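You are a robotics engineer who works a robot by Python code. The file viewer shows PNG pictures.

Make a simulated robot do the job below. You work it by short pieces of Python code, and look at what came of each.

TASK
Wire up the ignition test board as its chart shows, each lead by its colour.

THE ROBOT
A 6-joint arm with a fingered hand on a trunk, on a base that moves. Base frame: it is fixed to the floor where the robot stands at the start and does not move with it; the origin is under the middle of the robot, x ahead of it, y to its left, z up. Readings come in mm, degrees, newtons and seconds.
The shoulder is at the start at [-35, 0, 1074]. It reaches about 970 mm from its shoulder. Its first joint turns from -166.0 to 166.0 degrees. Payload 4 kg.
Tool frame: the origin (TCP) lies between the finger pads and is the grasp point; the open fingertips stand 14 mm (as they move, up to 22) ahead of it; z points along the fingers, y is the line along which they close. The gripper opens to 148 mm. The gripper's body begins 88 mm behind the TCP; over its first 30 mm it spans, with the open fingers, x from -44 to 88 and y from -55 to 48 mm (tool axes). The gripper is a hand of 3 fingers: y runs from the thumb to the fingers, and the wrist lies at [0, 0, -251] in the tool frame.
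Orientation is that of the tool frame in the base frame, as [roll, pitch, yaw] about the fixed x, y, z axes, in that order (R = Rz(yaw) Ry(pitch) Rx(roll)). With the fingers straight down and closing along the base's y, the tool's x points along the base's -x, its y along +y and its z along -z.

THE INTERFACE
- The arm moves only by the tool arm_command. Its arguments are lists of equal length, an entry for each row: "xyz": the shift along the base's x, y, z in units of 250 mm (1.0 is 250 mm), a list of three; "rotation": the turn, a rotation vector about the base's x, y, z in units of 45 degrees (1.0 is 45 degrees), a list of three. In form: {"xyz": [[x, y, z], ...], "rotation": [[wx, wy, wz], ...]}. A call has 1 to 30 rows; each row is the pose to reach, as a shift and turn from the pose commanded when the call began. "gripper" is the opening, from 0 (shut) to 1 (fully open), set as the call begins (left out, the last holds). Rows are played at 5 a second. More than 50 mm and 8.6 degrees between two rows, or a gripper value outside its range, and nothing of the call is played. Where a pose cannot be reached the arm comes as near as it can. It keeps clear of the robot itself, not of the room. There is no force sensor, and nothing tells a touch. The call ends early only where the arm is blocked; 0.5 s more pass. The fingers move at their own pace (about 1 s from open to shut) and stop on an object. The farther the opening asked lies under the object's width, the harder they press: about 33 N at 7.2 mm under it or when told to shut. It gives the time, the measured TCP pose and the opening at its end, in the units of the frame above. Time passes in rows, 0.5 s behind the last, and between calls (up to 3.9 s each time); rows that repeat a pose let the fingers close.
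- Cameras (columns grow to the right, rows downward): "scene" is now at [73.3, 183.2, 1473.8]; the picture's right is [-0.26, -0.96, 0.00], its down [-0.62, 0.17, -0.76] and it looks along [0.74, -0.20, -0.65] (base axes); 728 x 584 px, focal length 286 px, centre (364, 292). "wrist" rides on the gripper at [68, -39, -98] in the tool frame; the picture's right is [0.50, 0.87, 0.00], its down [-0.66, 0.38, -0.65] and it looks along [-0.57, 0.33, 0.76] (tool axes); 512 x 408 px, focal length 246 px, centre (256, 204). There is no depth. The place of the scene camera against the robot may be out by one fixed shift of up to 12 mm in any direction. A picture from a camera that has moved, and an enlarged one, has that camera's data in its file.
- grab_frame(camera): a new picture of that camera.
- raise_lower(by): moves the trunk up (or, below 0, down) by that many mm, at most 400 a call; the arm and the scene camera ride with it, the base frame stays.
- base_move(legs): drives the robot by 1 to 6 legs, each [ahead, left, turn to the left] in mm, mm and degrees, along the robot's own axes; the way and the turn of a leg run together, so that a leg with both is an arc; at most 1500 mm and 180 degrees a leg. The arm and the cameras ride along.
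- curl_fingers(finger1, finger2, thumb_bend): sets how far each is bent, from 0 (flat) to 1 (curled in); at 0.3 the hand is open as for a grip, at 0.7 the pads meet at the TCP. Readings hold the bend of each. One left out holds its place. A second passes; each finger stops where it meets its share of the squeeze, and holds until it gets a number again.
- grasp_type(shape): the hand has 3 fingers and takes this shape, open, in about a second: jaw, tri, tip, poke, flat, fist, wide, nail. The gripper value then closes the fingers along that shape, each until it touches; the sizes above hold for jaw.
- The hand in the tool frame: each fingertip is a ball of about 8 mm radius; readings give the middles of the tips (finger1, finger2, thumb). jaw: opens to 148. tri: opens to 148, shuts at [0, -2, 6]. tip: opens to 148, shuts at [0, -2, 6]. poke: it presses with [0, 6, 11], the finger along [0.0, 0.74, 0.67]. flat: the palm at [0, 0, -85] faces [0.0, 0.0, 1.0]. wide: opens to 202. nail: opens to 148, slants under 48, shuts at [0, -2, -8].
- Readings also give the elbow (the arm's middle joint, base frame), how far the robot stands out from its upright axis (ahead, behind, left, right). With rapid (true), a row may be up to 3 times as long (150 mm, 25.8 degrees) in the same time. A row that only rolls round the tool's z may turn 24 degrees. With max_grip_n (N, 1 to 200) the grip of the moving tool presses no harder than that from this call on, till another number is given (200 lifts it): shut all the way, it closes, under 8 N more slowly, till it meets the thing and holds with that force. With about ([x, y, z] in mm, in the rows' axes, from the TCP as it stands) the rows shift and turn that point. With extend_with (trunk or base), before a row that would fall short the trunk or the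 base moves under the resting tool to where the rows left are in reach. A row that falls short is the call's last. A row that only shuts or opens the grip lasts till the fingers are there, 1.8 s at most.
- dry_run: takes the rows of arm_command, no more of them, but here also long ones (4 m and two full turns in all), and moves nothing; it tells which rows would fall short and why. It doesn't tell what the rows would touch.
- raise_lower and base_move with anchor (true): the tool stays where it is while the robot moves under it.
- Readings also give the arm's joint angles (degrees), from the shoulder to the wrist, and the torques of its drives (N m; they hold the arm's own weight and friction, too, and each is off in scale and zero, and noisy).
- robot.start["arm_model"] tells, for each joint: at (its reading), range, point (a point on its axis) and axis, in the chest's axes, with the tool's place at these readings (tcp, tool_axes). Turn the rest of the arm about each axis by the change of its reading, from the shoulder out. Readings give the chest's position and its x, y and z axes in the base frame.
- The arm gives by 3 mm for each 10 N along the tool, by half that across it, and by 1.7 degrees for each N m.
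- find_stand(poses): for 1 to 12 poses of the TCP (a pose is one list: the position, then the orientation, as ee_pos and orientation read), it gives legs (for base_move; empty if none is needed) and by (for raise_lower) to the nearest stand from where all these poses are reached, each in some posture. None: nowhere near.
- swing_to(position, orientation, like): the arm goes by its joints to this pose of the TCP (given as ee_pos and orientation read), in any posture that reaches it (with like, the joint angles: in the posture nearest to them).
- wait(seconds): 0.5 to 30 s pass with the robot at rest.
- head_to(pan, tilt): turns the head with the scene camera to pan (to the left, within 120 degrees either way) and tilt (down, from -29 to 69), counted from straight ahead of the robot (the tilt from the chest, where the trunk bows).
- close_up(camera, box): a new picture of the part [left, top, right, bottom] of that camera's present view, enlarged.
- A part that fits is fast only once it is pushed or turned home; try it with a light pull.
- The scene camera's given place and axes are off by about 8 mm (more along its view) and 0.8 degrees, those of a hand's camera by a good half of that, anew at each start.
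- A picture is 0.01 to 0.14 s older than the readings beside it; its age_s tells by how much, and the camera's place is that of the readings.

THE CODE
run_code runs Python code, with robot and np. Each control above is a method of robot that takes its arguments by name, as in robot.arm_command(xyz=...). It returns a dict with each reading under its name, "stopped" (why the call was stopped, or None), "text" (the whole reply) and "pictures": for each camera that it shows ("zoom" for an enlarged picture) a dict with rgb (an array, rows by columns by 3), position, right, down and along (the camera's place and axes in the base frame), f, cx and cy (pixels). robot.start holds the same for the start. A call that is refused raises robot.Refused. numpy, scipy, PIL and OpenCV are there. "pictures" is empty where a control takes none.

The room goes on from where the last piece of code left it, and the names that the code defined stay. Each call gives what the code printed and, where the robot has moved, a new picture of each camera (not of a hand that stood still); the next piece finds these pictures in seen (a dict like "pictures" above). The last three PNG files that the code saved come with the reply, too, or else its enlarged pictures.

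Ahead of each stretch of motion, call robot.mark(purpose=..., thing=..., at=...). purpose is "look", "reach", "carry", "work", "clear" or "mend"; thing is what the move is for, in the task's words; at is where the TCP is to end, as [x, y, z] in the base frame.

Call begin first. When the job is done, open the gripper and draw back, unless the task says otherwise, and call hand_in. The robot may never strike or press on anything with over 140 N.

Request:
begin()

```text
The code runs in /workdir/runs/start0.
time: 0.0
ee_pos: [338.9, -73.3, 1371.9]
orientation: [-180.0, 0.1, -179.9]
finger_gap: 147.9
shape: jaw
bend: [0.3, 0.3, 0.3]
fingertips: [[71.8, 41.2, 6.4], [-71.6, 41.2, 6.2], [-0.6, -81.2, 6.3]]
joint angles: [14.9, -2.6, 0.0, 57.9, 2.7, 115.2, -103.5]
joint torques: [0.27, -12.94, 0.33, -5.42, -0.12, -0.04, 0.05]
elbow: [46.3, -7.4, 1441.4]
trunk travel left (down, up): [-226.0, 91.0]
robot x, y, heading: [2.6, 1.1, 0.0]
stands out: [420.0, 302.0, 354.0, 260.0]
chest position: [-64.2, 0.6, 1078.2]
chest axes: [[0.9858, 0.0, -0.168], [0.0, 1.0, 0.0], [0.168, 0.0, 0.9858]]
head pan, tilt: [-15.2, 40.3]
at 0 s; pictures: scene, wrist
```

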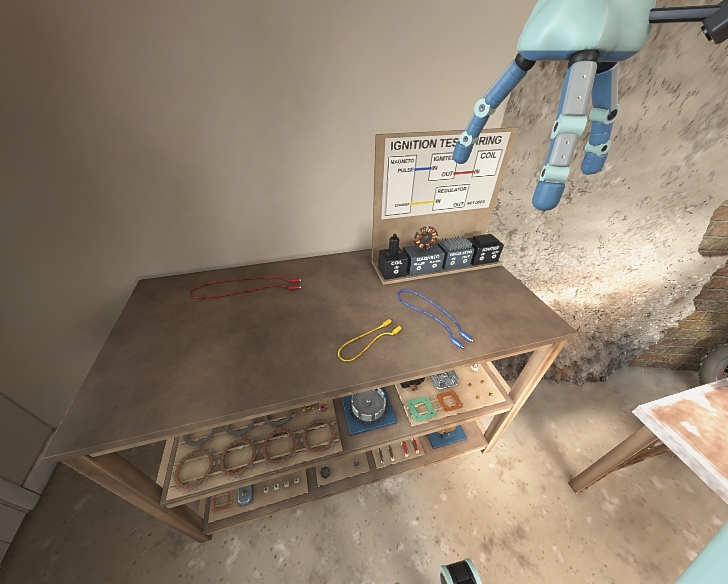

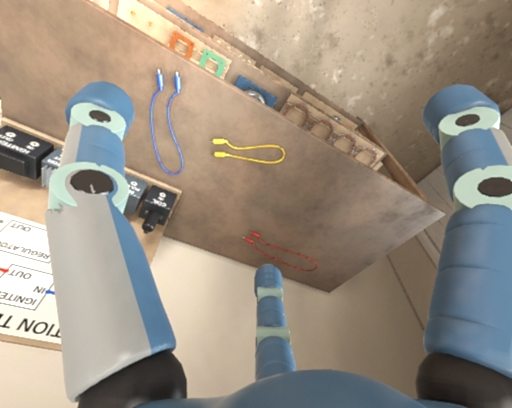

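```python
import numpy as np, cv2
from PIL import Image
print(robot.start.keys())
for k,v in robot.start['pictures'].items():
    print(k,{a:b for a,b in v.items() if a!='rgb'})
print(robot.start['arm_model'])
z=robot.close_up(camera='scene',box=[365,115,525,245])
z2=robot.close_up(camera='scene',box=[370,215,515,300])
z3=robot.close_up(camera='scene',box=[325,275,485,375])
for i,a in enumerate([z,z2,z3]):
    Image.fromarray(a['pictures']['zoom']['rgb']).save(f'z{i}.png')
    print({a:b for a,b in a['pictures']['zoom'].items() if a!='rgb'}, a['pictures']['zoom']['rgb'].shape)
```

```text
dict_keys(['stopped', 'text', 'time', 'ee_pos', 'orientation', 'finger_gap', 'shape', 'bend', 'fingertips', 'joint angles', 'joint torques', 'elbow', 'trunk travel left (down, up)', 'robot x, y, heading', 'stands out', 'chest position', 'chest axes', 'head pan, tilt', 'pictures', 'arm_model'])
scene {'position': array([  73.3,  183.2, 1473.8]), 'right': array([-0.2626, -0.9649,  0.    ]), 'down': array([-0.6236,  0.1697, -0.7631]), 'along': array([ 0.7363, -0.2004, -0.6463]), 'f': 286.0, 'cx': 364.0, 'cy': 292.0, 'age_s': 0.035}
wrist {'position': array([ 268.2, -112.2, 1470.1]), 'right': array([-5.001e-01,  8.660e-01,  3.000e-04]), 'down': array([0.6557, 0.3784, 0.6534]), 'along': array([ 0.5658,  0.327 , -0.7571]), 'f': 246.3, 'cx': 256.0, 'cy': 204.0, 'age_s': 0.019}
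{'at': [14.87, -2.56, 0.0, 57.93, 2.74, 115.16, -103.5], 'range': [[-164.0, 164.0], [-84.0, 118.0], [0.0, 0.0], [2.0, 147.0], [-164.0, 164.0], [-115.0, 115.0], [-172.0, 172.0]], 'point': [[30.0, 0.0, -167.5], [30.0, 0.0, 0.0], [25.2, 1.3, 112.2], [50.6, -5.5, 375.7], [117.6, -23.3, 469.9], [304.5, -72.9, 603.4], [316.4, -72.9, 534.4]], 'axis': [[0.0, 0.0, -1.0], [0.2566, 0.9665, 0.0], [0.0, 0.0, 0.0], [0.2566, 0.9665, 0.0], [0.7953, -0.2112, 0.5682], [0.2301, 0.9724, 0.0394], [0.1695, -0.0002, -0.9855]], 'slides': [False, False, False, False, False, False, False], 'tcp': [347.0, -72.9, 356.3], 'tool_axes': [[-0.9855, -0.0001, -0.1695], [0.0, 1.0, -0.0002], [0.1695, -0.0002, -0.9855]]}
{'position': array([  73.3,  183.2, 1473.8]), 'right': array([-0.2626, -0.9649,  0.    ]), 'down': array([-0.6236,  0.1697, -0.7631]), 'along': array([ 0.7363, -0.2004, -0.6463]), 'f': 1284.6, 'cx': 0.1, 'cy': 795.1, 'age_s': 0.035} (584, 728, 3)
{'position': array([  73.3,  183.2, 1473.8]), 'right': array([-0.2626, -0.9649,  0.    ]), 'down': array([-0.6236,  0.1697, -0.7631]), 'along': array([ 0.7363, -0.2004, -0.6463]), 'f': 1435.7, 'cx': -30.1, 'cy': 465.2, 'age_s': 0.035} (584, 728, 3)
{'position': array([  73.3,  183.2, 1473.8]), 'right': array([-0.2626, -0.9649,  0.    ]), 'down': array([-0.6236,  0.1697, -0.7631]), 'along': array([ 0.7363, -0.2004, -0.6463]), 'f': 1301.1, 'cx': 177.5, 'cy': 141.8, 'age_s': 0.035} (584, 728, 3)
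at 0 s; pictures: z0.png, z1.png, z2.png
```

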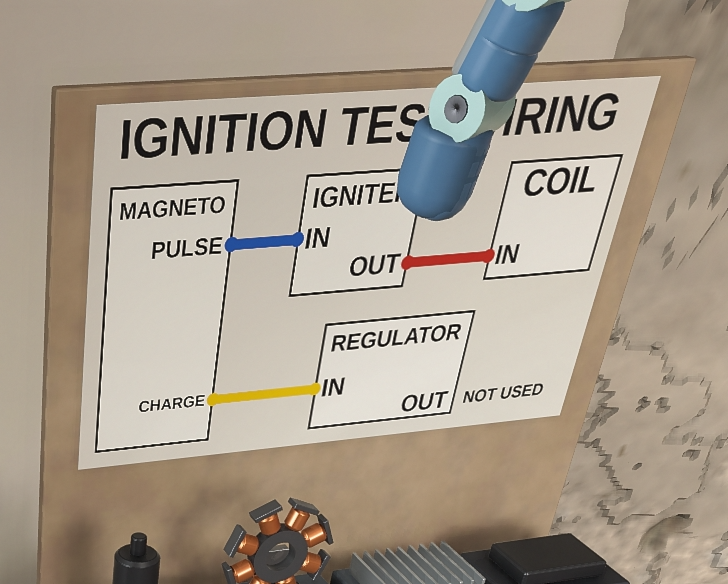

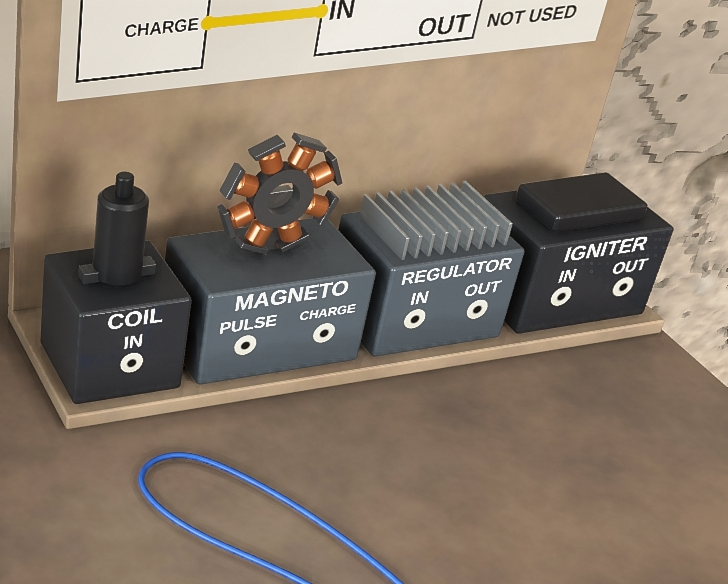

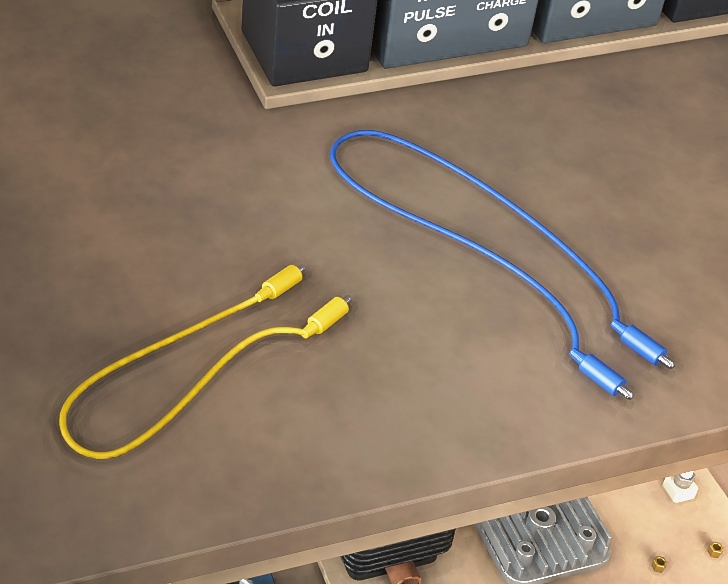

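```python
P={}
def cu(name,cam,box,save=True):
    a=robot.close_up(camera=cam,box=box)['pictures']['zoom']
    P[name]=a
    if save: Image.fromarray(a['rgb']).save(name+'.png')
    return a
P['s0']=robot.start['pictures']['scene'];P['w0']=robot.start['pictures']['wrist']
P['z0']=z['pictures']['zoom'];P['z1']=z2['pictures']['zoom'];P['z2']=z3['pictures']['zoom']
cu('red0','scene',[185,240,315,340])
cu('wz0','wrist',[135,55,255,185])
cu('wz1','wrist',[0,110,190,250])
```

```text
at 0 s; pictures: red0.png, wz0.png, wz1.png
```

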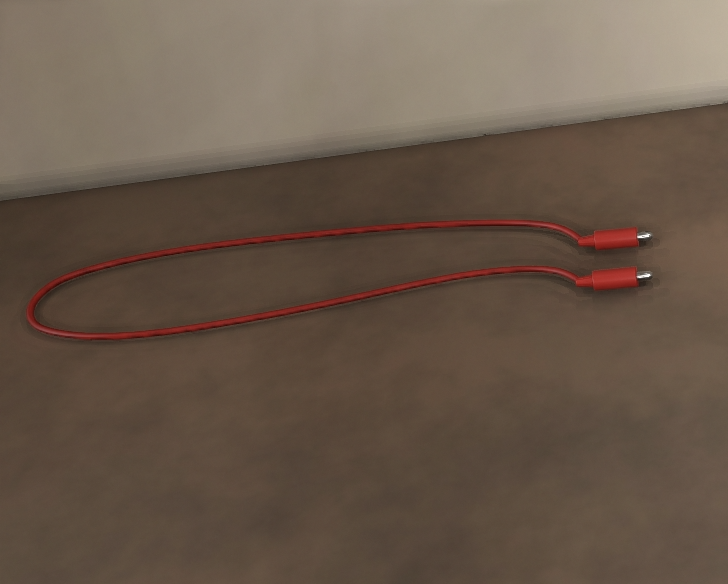

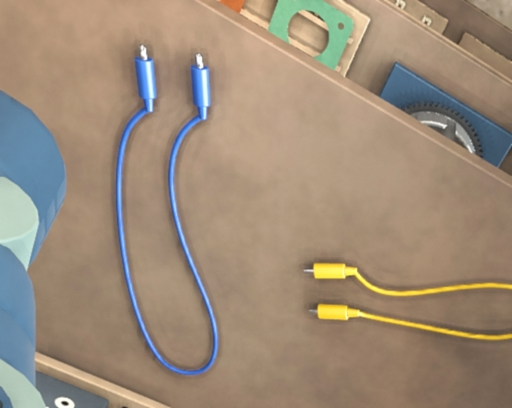

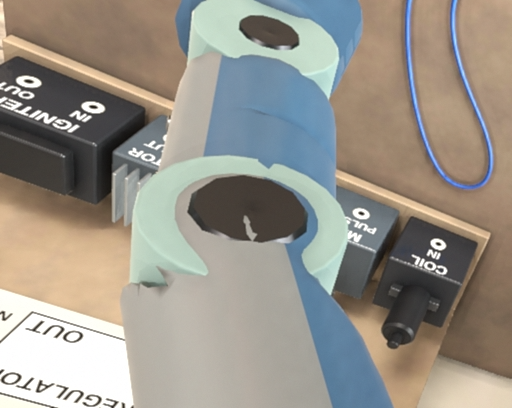

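```python
def ray(p,u,v):
    d=np.array(p['along'])+ (u-p['cx'])/p['f']*np.array(p['right'])+(v-p['cy'])/p['f']*np.array(p['down'])
    return np.array(p['position'],float), d/np.linalg.norm(d)
def tri(*obs):
    A=np.zeros((3,3));b=np.zeros(3);rs=[]
    for p,u,v in obs:
        o,d=ray(p,u,v);M=np.eye(3)-np.outer(d,d);A+=M;b+=M@o;rs.append((o,d))
    x=np.linalg.solve(A,b)
    return x,[round(float(np.linalg.norm(np.cross(x-o,d))),1) for o,d in rs]
def onz(p,u,v,z):
    o,d=ray(p,u,v);return o+d*(z-o[2])/d[2]
def proj(p,x):
    r=np.array(x)-p['position'];zz=r@p['along']
    return np.array([p['cx']+p['f']*(r@p['right'])/zz,p['cy']+p['f']*(r@p['down'])/zz])
np.set_printoptions(precision=1,suppress=True)
print('blue A tip',tri((P['z2'],673,365),(P['wz0'],143,45)))
print('blue A back',tri((P['z2'],615,324),(P['wz0'],150,110)))
print('blue B tip',tri((P['z2'],632,397),(P['wz0'],198,54)))
print('blue B back',tri((P['z2'],575,353),(P['wz0'],204,118)))
print('yel A tip',tri((P['z2'],304,267),(P['wz0'],309,311)))
print('yel A back',tri((P['z2'],259,297),(P['wz0'],359,313)))
print('yel B tip',tri((P['z2'],351,297),(P['wz0'],304,270)))
print('yel B back',tri((P['z2'],305,332),(P['wz0'],356,271)))
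print('coil',tri((P['z1'],131.5,362.5),(P['wz1'],438,244)))
print('pulse',tri((P['z1'],245,345),(P['wz1'],361,213.5)))
print('ig in',tri((P['z1'],561,296.5),(P['wz1'],93,107)))
print('ig out',tri((P['z1'],623,287),(P['wz1'],28,81)))
print('corner',tri((P['z1'],69,421),(P['wz1'],490,234)))
```

```text
blue A tip (array([ 482.4, -230.9,  875.5]), [1.7, 1.7])
blue A back (array([ 522.2, -215.2,  873.8]), [2.2, 2.2])
blue B tip (array([ 469.6, -196.7,  872.7]), [2.0, 2.0])
blue B back (array([ 507.1, -179.4,  875.2]), [2.5, 2.5])
yel A tip (array([618.2, -48.7, 872.4]), [1.0, 1.0])
yel A back (array([595.6, -11. , 878.1]), [0.6, 0.6])
yel B tip (array([584. , -67.7, 874.2]), [0.8, 0.8])
yel B back (array([562.7, -29.8, 875.7]), [0.5, 0.5])
coil (array([ 793.1, -123.9,  907.9]), [0.9, 0.9])
pulse (array([ 792.9, -205.2,  907.4]), [1.2, 1.2])
ig in (array([ 793.5, -448.3,  904.6]), [2.3, 2.3])
ig out (array([ 794.5, -500. ,  903.1]), [2.3, 2.3])
corner (array([779. , -77.4, 877.6]), [0.1, 0.1])
at 0 s; pictures: none, as the robot has not moved
```

```python
s=P['s0']
for n,(u,v) in dict(fl=(43,459),fr=(579,335),bl=(139,279),mid=(364,383),t2=(634,410),t2b=(727,378),t2c=(727,497)).items():
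    print(n,onz(s,u,v,868))
for n,(u,v) in dict(leg=(207,542),legr=(485,452),t2leg=(575,492),wheel=(455,565)).items():
    print(n,onz(s,u,v,0))
r=P['red0']
for n,(u,v) in dict(Atip=(651,236),Afront=(637,237),Aback=(594,240),Aend=(579,241),Btip=(651,275),Bfront=(637,277),Bback=(592,281),Bend=(576,282),loop=(28,315)).items():
    print(n,onz(r,u,v,875))
cu('a','scene',[430,328,490,358]);cu('b','scene',[360,310,420,345]);cu('c','scene',[385,245,445,285])
def fs(poses):
    o=robot.find_stand(poses=poses);print({k:v for k,v in o.items() if k not in('pictures',)})
fs([[770,-124,906,180,0,180],[770,-500,906,180,0,180],[500,-220,880,180,0,23],[600,-30,880,180,0,120]])
```

```text
fl [443.3 727.9 868. ]
fr [ 427.6 -533.4  868. ]
bl [1035.3  728.9  868. ]
mid [439.8  83.4 868. ]
t2 [ 219.  -473.1  868. ]
t2b [ 222.4 -767.3  868. ]
t2c [  51.  -478.5  868. ]
leg [449.6 719.2   0. ]
legr [ 452.8 -522.2    0. ]
t2leg [ 206.3 -808.     0. ]
wheel [ 134.9 -187.1    0. ]
Atip [872.7 187.3 875. ]
Afront [874.  195.6 875. ]
Aback [877.8 221.1 875. ]
Aend [879.2 229.9 875. ]
Btip [834.9 191.1 875. ]
Bfront [835.2 199.3 875. ]
Bback [838.4 225.1 875. ]
Bend [839.9 234.3 875. ]
loop [892.1 539.5 875. ]
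{'stopped': None, 'text': 'legs: [[150.0, -300.0, 0.0], [0.0, 0.0, 15.0]]\nby: 0.0', 'legs': [[150.0, -300.0, 0.0], [0.0, 0.0, 15.0]], 'by': 0.0}
at 0 s; pictures: scene, wrist, a.png, b.png, c.png
```

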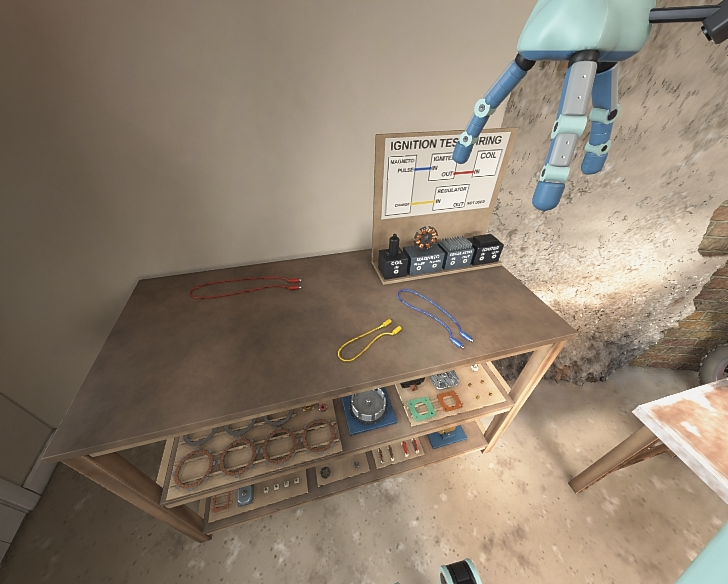

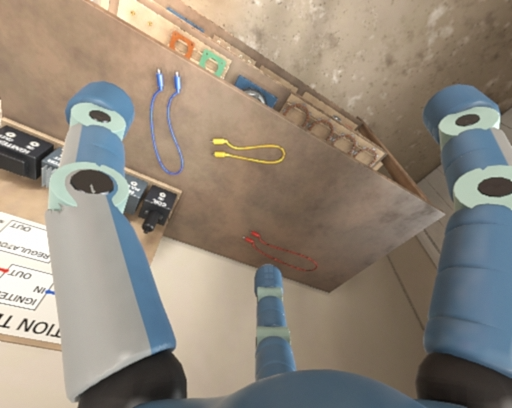

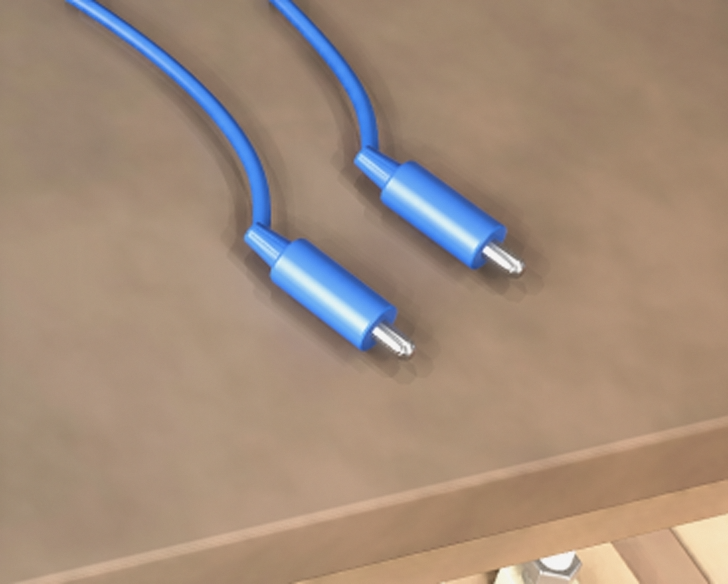

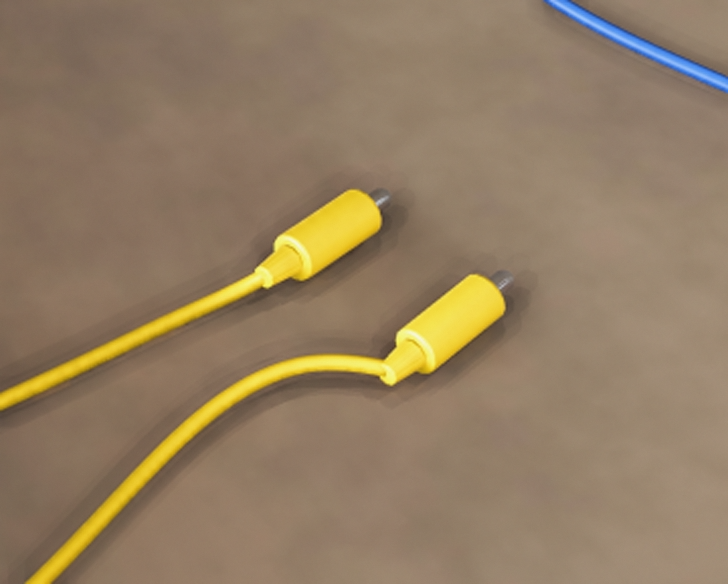

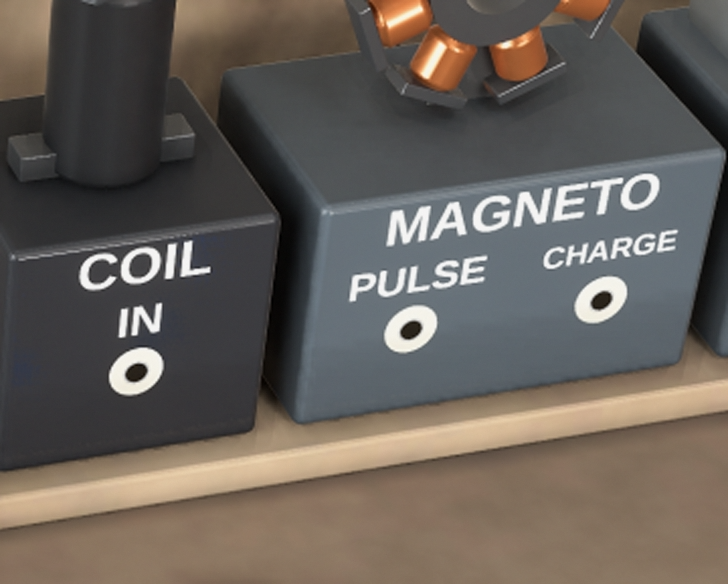

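```python
robot.mark(purpose='look',thing='room for the base beside the bench',at=[339,-73,1372])
o=robot.head_to(pan=-35,tilt=66)
print(o['text'])
P['s1']=robot.grab_frame(camera='scene')['pictures']['scene']
print({a:b for a,b in P['s1'].items() if a!='rgb'})
```

```text
time: 1.3
ee_pos: [338.9, -73.3, 1371.9]
orientation: [-180.0, 0.1, -179.9]
finger_gap: 147.9
shape: jaw
bend: [0.3, 0.3, 0.3]
fingertips: [[71.8, 41.2, 6.4], [-71.6, 41.2, 6.2], [-0.6, -81.2, 6.3]]
joint angles: [14.9, -2.6, 0.0, 57.9, 2.7, 115.2, -103.5]
joint torques: [0.33, -12.84, 0.12, -5.13, -0.02, -0.03, 0.01]
elbow: [46.3, -7.4, 1441.4]
trunk travel left (down, up): [-226.0, 91.0]
robot x, y, heading: [2.6, 1.1, 0.0]
stands out: [420.0, 302.0, 346.0, 260.0]
chest position: [-64.1, 0.6, 1078.2]
chest axes: [[0.9858, 0.0, -0.168], [0.0, 1.0, 0.0], [0.168, 0.0, 0.9858]]
head pan, tilt: [-34.9, 65.9]
{'position': array([  31.2,  170.6, 1434.9]), 'right': array([-0.6, -0.8,  0. ]), 'down': array([-0.7,  0.5, -0.4]), 'along': array([ 0.3, -0.2, -0.9]), 'f': 286.0, 'cx': 364.0, 'cy': 292.0, 'age_s': 0.038}
at 1 s; pictures: scene, wrist
```

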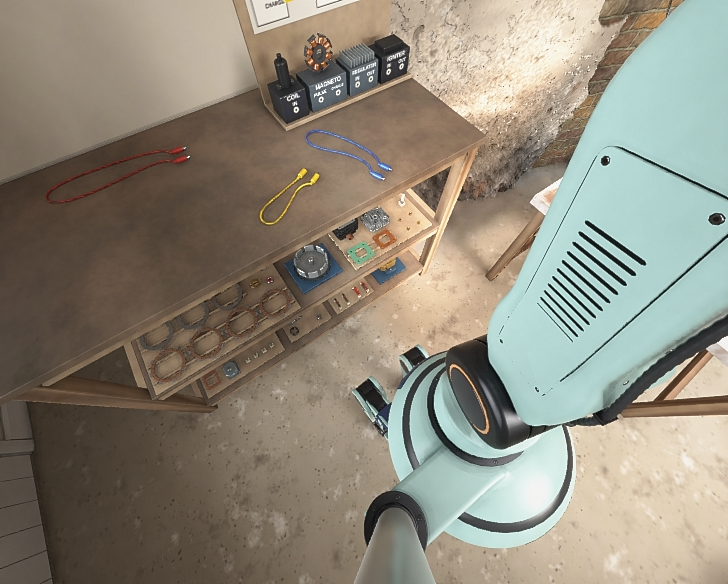

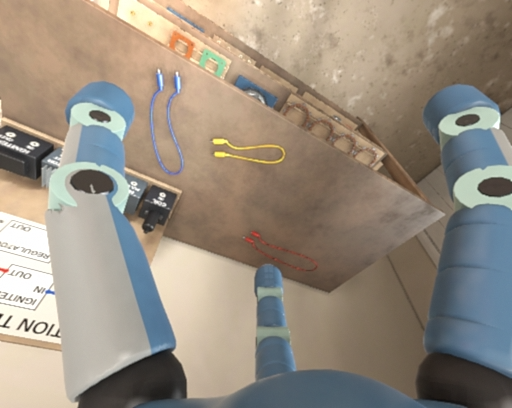

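```python
np.set_printoptions(precision=2,suppress=True)
s=P['s1']
for n,(u,v,zz) in dict(f1=(365,377,0),f1b=(365,377,100),f2=(412,345,0),f2b=(412,345,100),leg=(491,280,0),leg2=(620,412,0),body=(392,420,800),body2=(392,420,900),body3=(410,372,850)).items():
    print(n,onz(s,u,v,zz))
print(tri((P['s0'],634,410),(s,530,202)))
print(tri((P['s0'],579,335),(s,486,137)))
cu('a','scene',[335,330,455,450])
def fs(poses):
    o=robot.find_stand(poses=poses);print(o['text'].replace('\n',' '))
socks=[[780,-124,912,180,0,180],[780,-500,912,180,0,180]]
reds=[[876,208,880,180,0,85],[837,212,880,180,0,85]]
fs(reds)
fs(reds+socks[:1])
fs(reds+socks)
fs(socks)
```

```text
f1 [183.91  58.     0.  ]
f1b [173.27  65.85 100.  ]
f2 [ 175.9  -227.66    0.  ]
f2b [ 165.81 -199.9   100.  ]
leg [ 209.93 -821.91    0.  ]
leg2 [-620.14 -819.5     0.  ]
body [ -1.55 124.28 800.  ]
body2 [  3.61 131.57 900.  ]
body3 [ 50.02  45.72 850.  ]
(array([ 282.95, -758.27,  602.94]), [1.5, 1.5])
(array([ 384.17, -446.01,  942.31]), [0.3, 0.3])
legs: None by: None
legs: None by: None
legs: None by: None
legs: [[150.0, -225.0, 0.0], [0.0, 0.0, 90.0]] by: 0.0
at 1 s; pictures: scene, wrist, a.png
```

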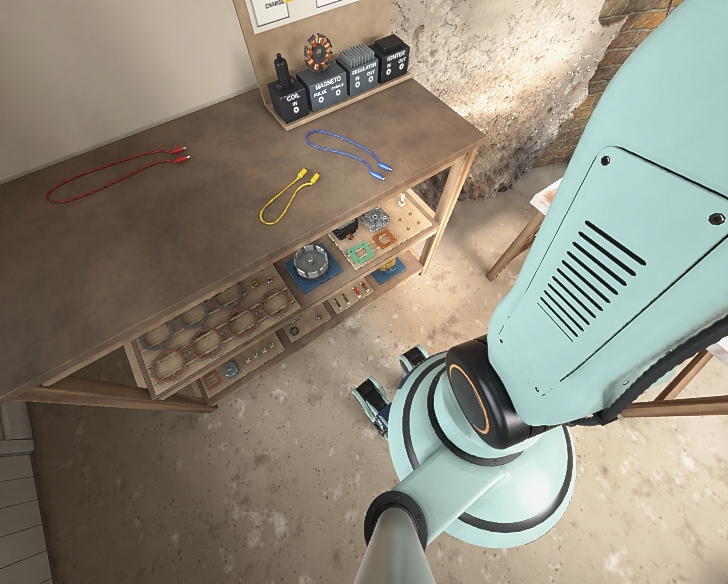

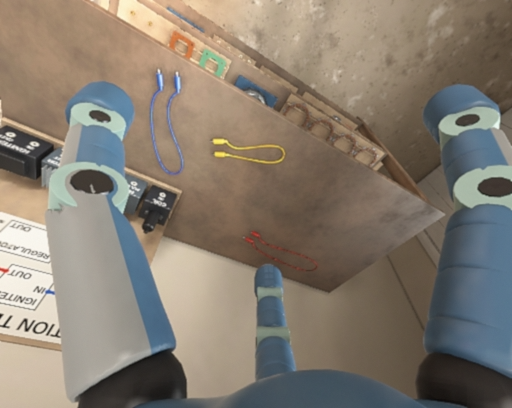

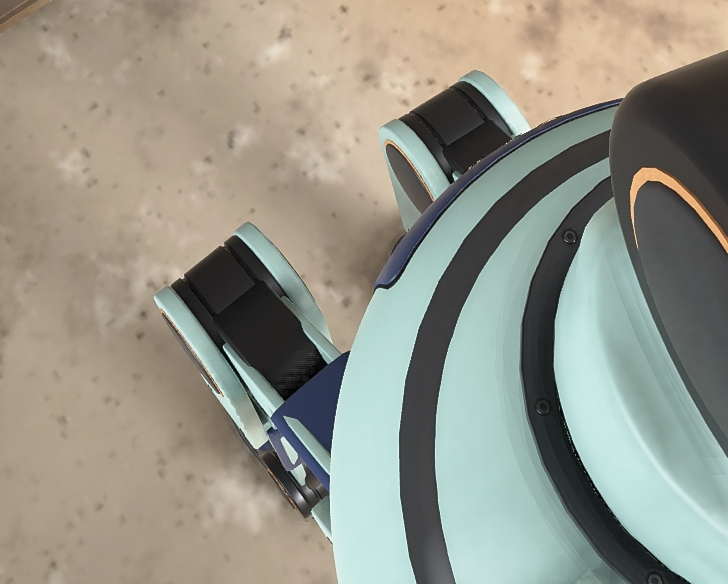

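```python
for x in (700,760,790,820,840,860,880):
    print(x,end=' ');fs([[x,210,880,180,0,85]])
from scipy.spatial.transform import Rotation as Rot
def Rm(rpy): return Rot.from_euler('xyz',rpy,degrees=True).as_matrix()
def rpy(R): return Rot.from_matrix(R).as_euler('xyz',degrees=True)
cur=o
def dry(p,R):
    p0=np.array(cur['ee_pos']);R0=Rm(cur['orientation'])
    rv=Rot.from_matrix(R@R0.T).as_rotvec(degrees=True)
    r=robot.dry_run(xyz=[list((np.array(p)-p0)/250)],rotation=[list(rv/45)])
    return r['text']
for x in (600,640,660,680,700):
    print(x,dry([x,0,880],Rm([180,0,85])))
```

```text
700 legs: [[150.0, 150.0, 0.0]] by: 0.0
760 legs: [[150.0, 150.0, 0.0]] by: 0.0
790 legs: [[150.0, 150.0, 0.0]] by: 0.0
820 legs: [[150.0, 150.0, 0.0], [0.0, 0.0, -90.0]] by: 0.0
840 legs: None by: None
860 legs: None by: None
880 legs: None by: None
600 every row is in reach
fingertips at the last pose, as now bent (base frame): [[646.0, 67.0, 874.0], [633.0, -74.0, 874.0], [517.0, 8.0, 874.0]]
640 every row is in reach
fingertips at the last pose, as now bent (base frame): [[686.0, 67.0, 874.0], [673.0, -74.0, 874.0], [557.0, 8.0, 874.0]]
660 every row is in reach
fingertips at the last pose, as now bent (base frame): [[706.0, 67.0, 874.0], [693.0, -74.0, 874.0], [577.0, 8.0, 874.0]]
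680 every row is in reach
fingertips at the last pose, as now bent (base frame): [[726.0, 67.0, 874.0], [713.0, -74.0, 874.0], [597.0, 8.0, 874.0]]
700 would fall short: row 1 (row 1: the arm is stretched; short by 21.0 mm and 3.0 degrees; the last pose is in reach with the trunk moved by 50.0 mm; with extend_with the robot looks for a place from which the rows are in reach)
fingertips at the last pose, as now bent (base frame): [[746.0, 67.0, 874.0], [733.0, -74.0, 874.0], [617.0, 8.0, 874.0]]
at 1 s; pictures: scene, wrist
```

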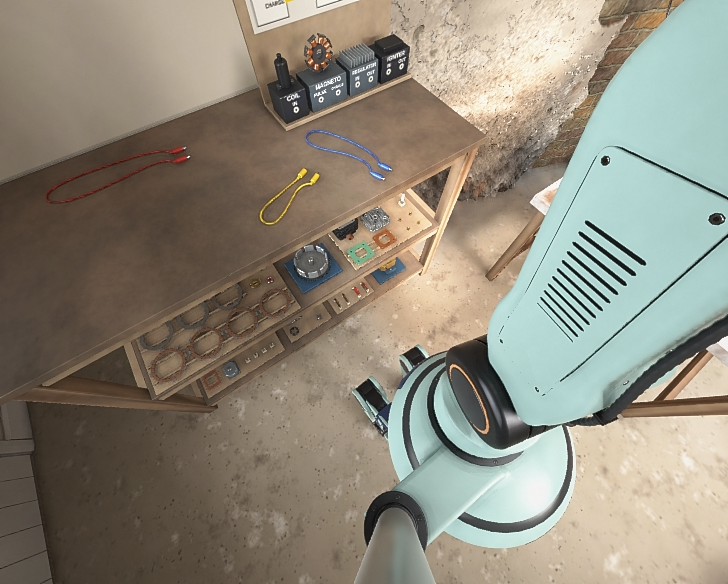

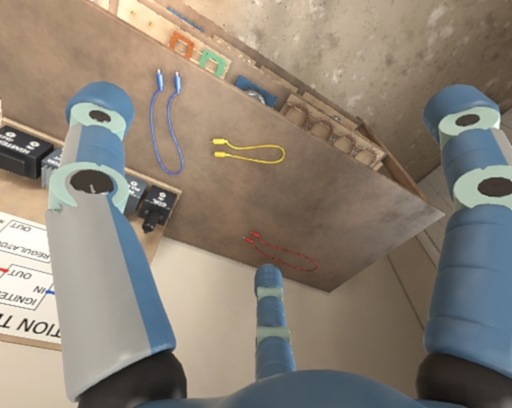

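```python
def onx(p,u,v,x):
    o,d=ray(p,u,v);return o+d*(x-o[0])/d[0]
c=P['c']
for n,(u,v) in dict(coil=(136,372),pulse=(411,329),charge=(601,300),mtl=(326,210),mtr=(722,154),mbl=(300,424),mbr=(681,362),ctr=(277,214),ringL=(384,332),ringR=(438,326),holeL=(400,330),holeR=(422,328)).items():
    print(n,onx(c,u,v,793))
z1=P['z1']
for n,(u,v) in dict(coil=(131.5,362.5),pulse=(245,345),charge=(324,333),rin=(414.5,319),rout=(477,309.5),iin=(561,296.5),iout=(623,287)).items():
    print(n,onx(z1,u,v,793))
print('mag back top',onz(z1,167,238,943),'panel top',onx(P['z0'],52,87,875),onx(P['z0'],695,58,875))
for x in (820,835,850): print('stator',x,onx(z1,283,197,x),onx(z1,290,133,x),'coiltop',onx(z1,124,175,x))
b=P['b']
print('yellow B',onz(b,412,351,875),onz(b,488,292,875),onz(b,512,274,875),onz(b,388,372,875))
print('width',np.linalg.norm(np.array([431,304])-np.array([463,345]))/b['f']*((np.array([575,-52,875])-b['position'])@b['along']))
AM=robot.start['arm_model']
at=np.array(AM['at']);pts=np.array(AM['point']);axs=np.array(AM['axis']);rng=np.array(AM['range'])
T0p=np.array(AM['tcp']);T0R=np.array(AM['tool_axes']).T
J=[0,1,3,4,5,6]
def fk(q,cp,cR):
    R=np.eye(3);t=np.zeros(3)
    for i in J:
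        a=axs[i]/np.linalg.norm(axs[i]);Ri=Rot.from_rotvec(a*np.radians(q[i]-at[i])).as_matrix()
        t=t+R@(pts[i]-Ri@pts[i]);R=R@Ri
    return cp+cR@(R@T0p+t),cR@R@T0R
cp0=np.array(robot.start['chest position']);cR0=np.array(robot.start['chest axes']).T
print(fk(at,cp0,cR0))
from scipy.optimize import least_squares
def ik(p,R,cp,cR,q0):
    def f(x):
        q=np.zeros(7);q[J]=x;pp,RR=fk(q,cp,cR)
        return np.r_[pp-p,200*Rot.from_matrix(RR@R.T).as_rotvec()]
    lo=rng[J,0].copy();hi=rng[J,1].copy();lo[-1]=-400;hi[-1]=400
    r=least_squares(f,np.clip(np.array(q0)[J],lo+.1,hi-.1),bounds=(lo,hi));q=np.zeros(7);q[J]=r.x
    return q,np.linalg.norm(r.fun)
def Rz(a): return Rot.from_euler('z',a,degrees=True).as_matrix()
def Ry(a): return Rot.from_euler('y',a,degrees=True).as_matrix()
def Rx(a): return Rot.from_euler('x',a,degrees=True).as_matrix()
def Rgrip(psi,phi,az=210,roll=0):
    # pin heading psi, hand leaning back by phi, tool azimuth az pointing along pin
    R=Rx(180)@Rz(-az)
    return Rz(psi)@Rx(roll)@Ry(-phi)@R
print(Rgrip(0,25))
for base in ([130,-170],[100,-120]):
  cp=cp0+np.array([base[0],base[1],0])
  for n,p,psi in [('coil',[775,-124,912],0),('pulse',[775,-205,912],0),('iout',[775,-500,912],0),('blue',[500,-222,880],-157),('yel',[575,-50,880],-60)]:
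    q,e=ik(np.array(p),Rgrip(psi,25),cp,cR0,[0,40,0,80,0,60,-118-psi]);print(base,n,q.round(0),round(e,1))
```

```text
coil [ 793.   -124.51  906.79]
pulse [ 793.   -206.59  905.96]
charge [ 793.   -265.06  905.12]
mtl [ 793.   -175.69  951.18]
mtr [ 793.   -294.14  949.12]
mbl [ 793.   -176.18  878.6 ]
mbr [ 793.   -295.32  877.59]
ctr [ 793.   -161.35  952.39]
ringL [ 793.   -198.35  906.48]
ringR [ 793.   -214.86  905.45]
holeL [ 793.   -203.21  906.25]
holeR [ 793.   -209.97  905.67]
coil [ 793.   -124.42  907.01]
pulse [ 793.   -206.29  905.98]
charge [ 793.   -265.04  905.08]
rin [ 793.   -334.16  904.24]
rout [ 793.   -383.12  903.5 ]
iin [ 793.   -450.47  902.69]
iout [ 793.   -501.41  901.99]
mag back top [ 880.23 -180.12  943.  ] panel top [ 875.    -66.38 1304.63] [ 875.   -507.07 1298.28]
stator 820 [ 820.   -232.17 1000.97] [ 820.   -229.91 1047.12] coiltop [ 820.   -119.6  1033.34]
stator 835 [ 835.   -240.51  991.47] [ 835.   -238.21 1038.55] coiltop [ 835.   -125.68 1024.49]
stator 850 [ 850.   -248.86  981.97] [ 850.   -246.51 1029.98] coiltop [ 850.   -131.77 1015.64]
yellow B [566.29 -37.21 875.  ] [578.85 -60.48 875.  ] [582.72 -67.93 875.  ] [561.75 -29.79 875.  ]
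width 12.045139956811479
(array([ 337.73,  -72.3 , 1371.14]), array([[-1., -0.,  0.],
       [-0.,  1., -0.],
       [-0., -0., -1.]]))
[[-0.78 -0.45  0.42]
 [-0.5   0.87 -0.  ]
 [-0.37 -0.21 -0.91]]
[130, -170] coil [  -5.   33.    0.   86.   -6.   27. -111.] 0.0
[130, -170] pulse [   4.   33.    0.   86.    5.   27. -127.] 0.0
[130, -170] iout [  31.   48.    0.   59.   24.   45. -164.] 0.0
[130, -170] blue [  1.  27.   0. 104. -11.  63.  43.] 0.0
[130, -170] yel [-27.  25.   0. 110. -45.  44.   1.] 0.0
[100, -120] coil [   0.   37.    0.   78.    1.   30. -121.] 0.0
[100, -120] pulse [   8.   38.    0.   76.    9.   32. -135.] 0.0
[100, -120] iout [  33.   63.    0.   28.   21.   60. -159.] 0.0
[100, -120] blue [  7.  31.   0.  96. -12.  66.  37.] 0.0
[100, -120] yel [-20.  26.   0. 108. -45.  42.  -5.] 0.0
at 1 s; pictures: none, as the robot has not moved
```

```python
def show(o):
    for k in ('stopped','time','ee_pos','orientation','finger_gap','bend','fingertips','joint angles','robot x, y, heading','stands out','chest position'):
        if k in o: print(k,':',o[k])
robot.mark(purpose='reach',thing='blue lead',at=[474,-273,1372])
robot.head_to(pan=-18,tilt=42)
o=robot.base_move(legs=[[135,-200,0]]);show(o)
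o=robot.curl_fingers(finger1=1.0,finger2=0.62,thumb_bend=0.62);show(o);cur=o
P['s2']=robot.grab_frame(camera='scene')['pictures']['scene']
cu('a','scene',[440,20,640,220])
```

```text
stopped : None
time : 5.3
ee_pos : [472.5, -272.4, 1370.6]
orientation : [-180.0, 0.1, -179.9]
finger_gap : 147.9
bend : [0.3, 0.3, 0.3]
fingertips : [[71.8, 41.2, 6.4], [-71.6, 41.2, 6.2], [-0.6, -81.2, 6.3]]
joint angles : [14.9, -2.6, 0.0, 57.9, 2.7, 115.2, -103.5]
robot x, y, heading : [130.1, -196.2, -0.2]
stands out : [421.0, 302.0, 355.0, 260.0]
chest position : [69.8, -198.4, 1078.9]
stopped : None
time : 6.5
ee_pos : [472.3, -272.5, 1370.7]
orientation : [-180.0, 0.1, -179.9]
finger_gap : 15.5
bend : [0.69, 0.61, 0.62]
fingertips : [[9.6, 5.8, 4.3], [-21.3, 12.3, 7.5], [-1.0, -24.2, 7.1]]
joint angles : [14.9, -2.6, 0.0, 57.9, 2.7, 115.2, -103.5]
robot x, y, heading : [130.3, -196.4, -0.2]
stands out : [397.0, 302.0, 356.0, 260.0]
chest position : [69.6, -198.4, 1078.9]
at 6 s; pictures: scene, wrist, a.png
```

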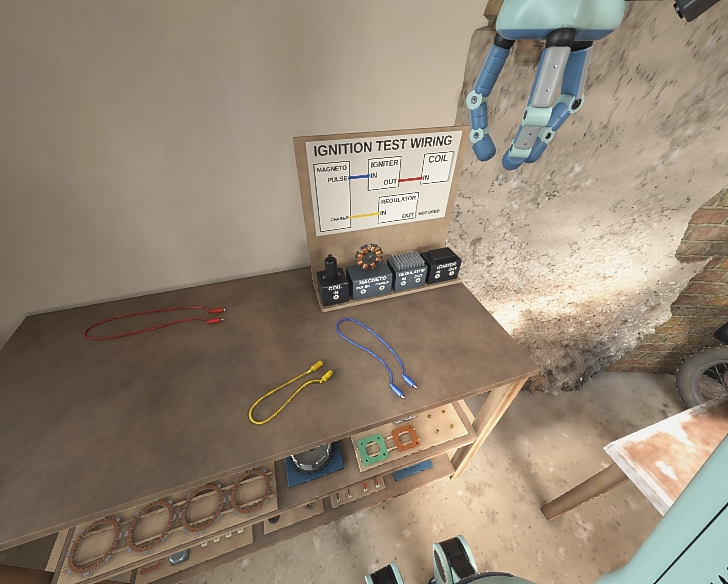

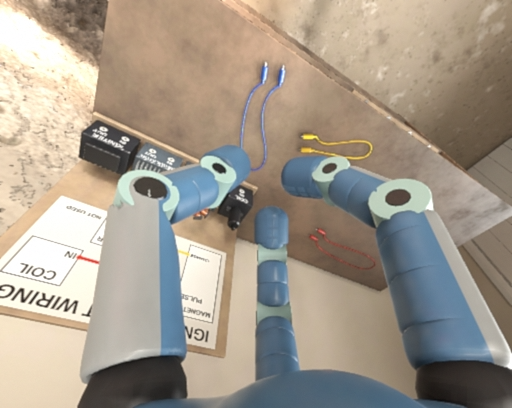

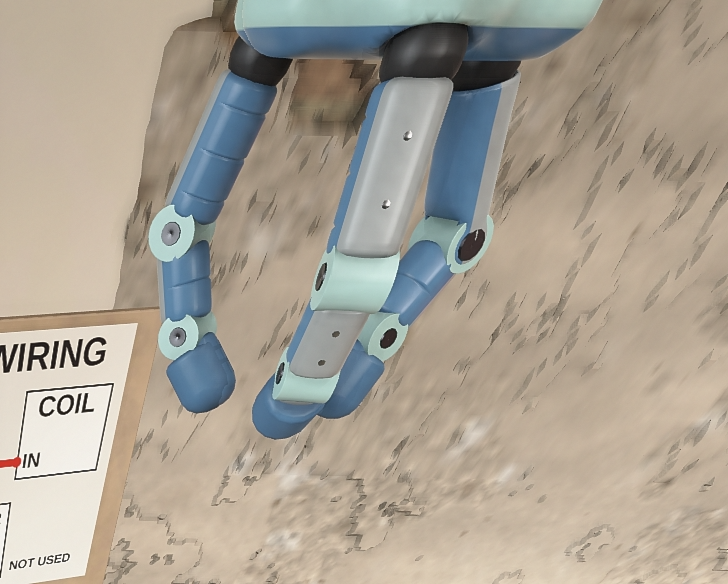

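```python
g=robot.grab_frame(camera='wrist');print(g['text']);P['w2']=g['pictures']['wrist']
cu('b','wrist',[110,100,430,355])
```

```text
taken
at 6 s; pictures: b.png
```

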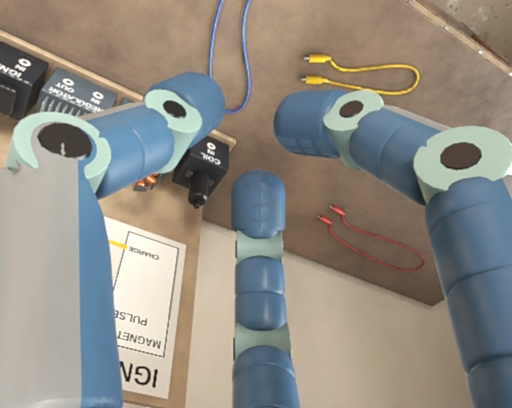

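```python
def totool(o,x): return Rm(o['orientation']).T@(np.array(x)-np.array(o['ee_pos']))
a=P['a'];b=P['b']
for n,sa,wb in [('th PIP',(472,246),(65,140)),('th DIP',(388,338),(175,108))]:
    pass
def onfinger(p,u,v,az,side,o):
    R=Rm(o['orientation']);t=np.array(o['ee_pos'])
    e=np.array([np.cos(np.radians(az)),np.sin(np.radians(az)),0]);n=np.array([-e[1],e[0],0])
    oo,d=ray(p,u,v);oo=R.T@(oo-t);d=R.T@d
    s=np.sign(oo@n)*side
    x=oo+d*(s-oo@n)/(d@n);return np.array([x@e,x[2]])
for n,uv,az in [('f2 PIP',(171,233),150),('f2 DIP',(177,337),150),('th PIP',(472,246),270),('th DIP',(388,338),270)]:
    print(n,onfinger(a,*uv,az,10,cur))
print('f2 tip',onfinger(a,203,385,150,0,cur),'f2 base',onfinger(a,258,65,150,0,cur))
for n,uv,az in [('f1 PIP',(461,156),30),('f1 DIP',(351,108),30),('th PIP',(65,140),270),('th DIP',(175,108),270)]:
    print(n,onfinger(b,*uv,az,10,cur))
R=Rm(cur['orientation']);t=np.array(cur['ee_pos'])
for tp in cur['fingertips']: print(proj(a,t+R@tp),proj(b,t+R@tp))
print(totool(cur,b['position']), a['f']/((t-a['position'])@a['along']))
```

```text
f2 PIP [ 48.18 -48.7 ]
f2 DIP [ 36.94 -16.85]
th PIP [ 56.53 -47.43]
th DIP [ 35.04 -20.38]
f2 tip [26.14  0.14] f2 base [ 35.7  -94.13]
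f1 PIP [ 52.16 -45.44]
f1 DIP [ 38.25 -18.79]
th PIP [ 44.93 -35.6 ]
th DIP [24.2  -7.44]
[269.46 420.8 ] [264.4  128.78]
[201.35 405.75] [234.07 189.23]
[313.39 411.45] [165.87 108.89]
[ 68.5  -39.18 -99.22] 2.6604296425007052
at 6 s; pictures: none, as the robot has not moved
```

```python
from scipy import ndimage as ndi
SOCK=dict(coil=[793,-124.4,906],pulse=[793,-206,906],charge=[793,-265,906],rin=[793,-334,905],rout=[793,-383,905],iin=[793,-450,904],iout=[793,-501,904])
SOCK={k:np.array(v,float) for k,v in SOCK.items()}
SZ=dict(scene=(728,584),wrist=(512,408))
def zoom_at(cam,uv,half):
    W,H=SZ[cam];hw=half;hh=half*H/W
    u=min(max(uv[0],hw),W-hw);v=min(max(uv[1],hh),H-hh)
    return robot.close_up(camera=cam,box=[float(u-hw),float(v-hh),float(u+hw),float(v+hh)])['pictures']['zoom']
def ring(p,uv,rad):
    # white ring with dark hole nearest to uv; returns centre (pixel-edge coords)
    g=p['rgb'].astype(float).min(axis=2)
    u,v=int(uv[0]),int(uv[1]);r=int(rad)
    x0,y0=max(u-r,0),max(v-r,0);sub=g[y0:v+r,x0:u+r]
    if sub.size==0: return None
    big=cv2.resize(sub,None,fx=4,fy=4,interpolation=cv2.INTER_CUBIC)
    th=(np.percentile(big,99)+np.percentile(big,30))/2
    lab,n=ndi.label(big>th);best=None
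    for i in range(1,n+1):
        m=lab==i;f=ndi.binary_fill_holes(m);hole=f&~m
        if hole.sum()<4 or not 0.03<hole.sum()/f.sum()<0.3: continue
        cy,cx=ndi.center_of_mass(f);hy,hx=ndi.center_of_mass(hole)
        if np.hypot(cx-hx,cy-hy)>0.15*np.sqrt(f.sum()): continue
        c=np.array([(cx+.5)/4+x0,(cy+.5)/4+y0]);d=np.linalg.norm(c-uv)
        if best is None or f.sum()>best[2]*1.5 or (d<best[1] and f.sum()>best[2]/1.5): best=(c,d,f.sum())
    return None if best is None else best[0]
OBS=[]  # (kind, pic, name, uv)
def addsock(kind,p,names,rad_mm=22):
    for n in names:
        uv=proj(p,SOCK[n]);sc=p['f']/((SOCK[n]-p['position'])@p['along'])
        c=ring(p,uv,rad_mm*sc)
        print(kind,n,uv,c)
        if c is not None: OBS.append((kind,p,n,c))
addsock('scene',P['z1'],SOCK)
addsock('wrist',P['wz1'],['coil','pulse','iin','iout'])
P['s2b']=cu('a','scene',[315,235,470,320]);addsock('scene',P['s2b'],SOCK)
P['w2b']=cu('b','wrist',[75,110,185,190]);addsock('wrist',P['w2b'],['rin','rout','iin','iout'])
P['w2c']=cu('c','wrist',[240,50,330,160])
```

```text
scene coil [131.38 363.77] [131.66 362.63]
scene pulse [244.63 345.08] [245.32 345.1 ]
scene charge [324.17 331.95] [324.02 332.86]
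scene rin [414.52 318.18] [414.74 318.82]
scene rout [477.34 307.8 ] [477.22 309.24]
scene iin [560.92 295.11] [561.17 296.26]
scene iout [623.33 284.78] [623.04 286.66]
wrist coil [438.04 241.88] [438.25 244.37]
wrist pulse [360.7  211.29] [361.15 213.8 ]
wrist iin [ 90.76 102.93] [ 93.23 107.49]
wrist iout [25.06 76.9 ] [28.68 81.83]
scene coil [ 95.49 397.31] [ 99.1  384.09]
scene pulse [223.15 369.5 ] [227.   357.71]
scene charge [311.96 350.16] [314.66 339.63]
scene rin [412.18 329.48] [414.94 319.  ]
scene rout [481.21 314.43] [483.5  304.82]
scene iin [572.55 295.62] [574.91 286.06]
scene iout [640.14 280.87] [641.7  272.32]
wrist rin [462.69 235.04] [448.33 249.17]
wrist rout [375.04 195.52] [361.6  210.26]
wrist iin [248.45 137.27] [234.91 153.41]
wrist iout [145.33  90.75] [133.22 107.74]
at 6 s; pictures: a.png, b.png, c.png
```

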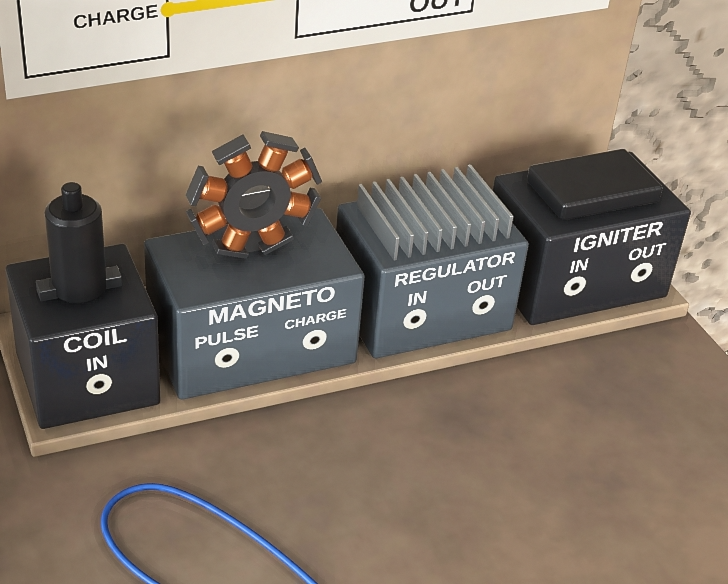

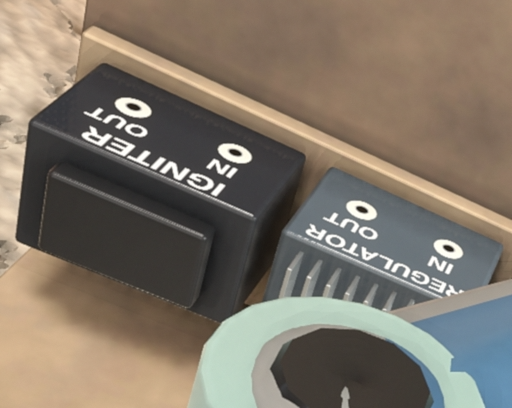

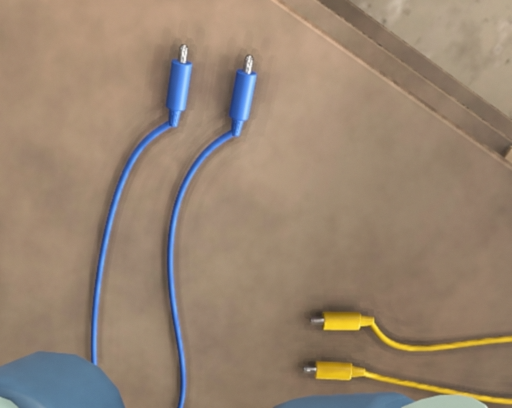

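```python
def cmask(rgb,col):
    f=rgb.astype(float);r,g,b=f[...,0],f[...,1],f[...,2]
    if col=='blue': s=(b-r)/(b+r+20);return s,0.06
    if col=='yellow': s=((r+g)/2-b)/((r+g)/2+b+20);return s,0.28
    if col=='red': s=(r-g)/(r+g+20);return s,0.30
def bodies(p,col,near,dia=12):
    s,th=cmask(p['rgb'],col);k=4
    big=cv2.resize(s,None,fx=k,fy=k,interpolation=cv2.INTER_LINEAR)>th
    big=ndi.binary_fill_holes(big) if False else big
    sc=p['f']/((np.array(near)-p['position'])@p['along'])*k
    d=int(dia*sc*0.8)|1
    m=cv2.morphologyEx(big.astype(np.uint8),cv2.MORPH_CLOSE,np.ones((7,7),np.uint8))
    op=cv2.morphologyEx(m,cv2.MORPH_OPEN,cv2.getStructuringElement(cv2.MORPH_ELLIPSE,(d,d)))
    lab,n=ndi.label(op);out=[]
    for i in range(1,n+1):
        cy,cx=ndi.center_of_mass(lab==i);out.append((np.array([(cx+.5)/k,(cy+.5)/k]),(lab==i).sum()/sc**2))
    uv=proj(p,near);out=[o for o in out if 150<o[1]<500]
    out.sort(key=lambda o:np.linalg.norm(o[0]-uv))
    return out[0] if out else None
PL=dict(bA=[502,-223,875],bB=[488,-188,875],yA=[606,-30,875],yB=[573,-49,875],rA=[876,208,875],rB=[837,212,875])
PL={k:np.array(v,float) for k,v in PL.items()};COL=dict(b='blue',y='yellow',r='red')
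def addplug(kind,p,names):
    for n in names:
        r=bodies(p,COL[n[0]],PL[n]);print(kind,n,proj(p,PL[n]),r)
        if r is not None: OBS.append((kind,p,n,r[0]))
addplug('scene',P['z2'],['bA','bB','yA','yB']);addplug('scene',P['red0'],['rA','rB']);addplug('wrist',P['wz0'],['bA','bB','yA','yB'])
addplug('wrist',P['w2c'],['bA','bB','yA','yB'])
P['s2c']=cu('a','scene',[300,320,430,420],False);addplug('scene',P['s2c'],['bA','bB','yA','yB'])
P['s2d']=cu('a','scene',[150,270,270,366],False);addplug('scene',P['s2d'],['rA','rB'])
P['w2d']=cu('a','wrist',[280,205,366,273],False);addplug('wrist',P['w2d'],['rA','rB'])
```

```text
scene bA [641.09 342.05] (array([640.87, 343.07]), np.float64(351.3847556397281))
scene bB [600.5  371.47] (array([599.58, 372.69]), np.float64(350.3984066091093))
scene yA [281.7 282. ] (array([280.88, 282.85]), np.float64(374.3513434871432))
scene yB [328.2  313.76] (array([332.07, 312.35]), np.float64(267.7461768162062))
scene rA [616.12 238.34] (array([613.96, 239.09]), np.float64(309.3808847776277))
scene rB [614.86 278.74] (array([612.95, 278.99]), np.float64(312.4629051008194))
wrist bA [146.06  75.16] (array([146.55,  83.78]), np.float64(323.55206676129245))
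wrist bB [200.43  83.39] (array([146.5 ,  83.67]), np.float64(332.6425179631945))
wrist yA [334.16 310.06] (array([333.91, 311.77]), np.float64(392.3792720386522))
wrist yB [329.84 269.34] (array([328.26, 271.  ]), np.float64(322.3812817659776))
wrist bA [197.83  72.64] (array([178.57,  87.64]), np.float64(358.105601980924))
wrist bB [260.94  82.65] (array([242.1 ,  97.51]), np.float64(365.976341264262))
wrist yA [349.64 361.45] (array([336.49, 371.01]), np.float64(373.66807936520195))
wrist yB [357.52 311.5 ] (array([344.61, 321.41]), np.float64(370.09019838869193))
scene bA [605.92 370.22] (array([609.9 , 351.54]), np.float64(329.77247621553005))
scene bB [540.04 425.16] (array([543.34, 406.79]), np.float64(332.6497486517556))
scene yA [ 91.2  286.05] (array([ 94.38, 269.25]), np.float64(381.5154804468616))
scene yB [151.45 339.49] (array([159.06, 320.54]), np.float64(312.3219447121399))
scene rA [403.32 263.6 ] (array([406.06, 248.64]), np.float64(320.92328553504035))
scene rB [389.1  324.42] (array([391.53, 308.29]), np.float64(326.91616565691413))
wrist rA [215.09 187.42] None
wrist rB [262.47 151.33] None
at 6 s; pictures: 046_zoom.png, 047_zoom.png, 048_zoom.png
```

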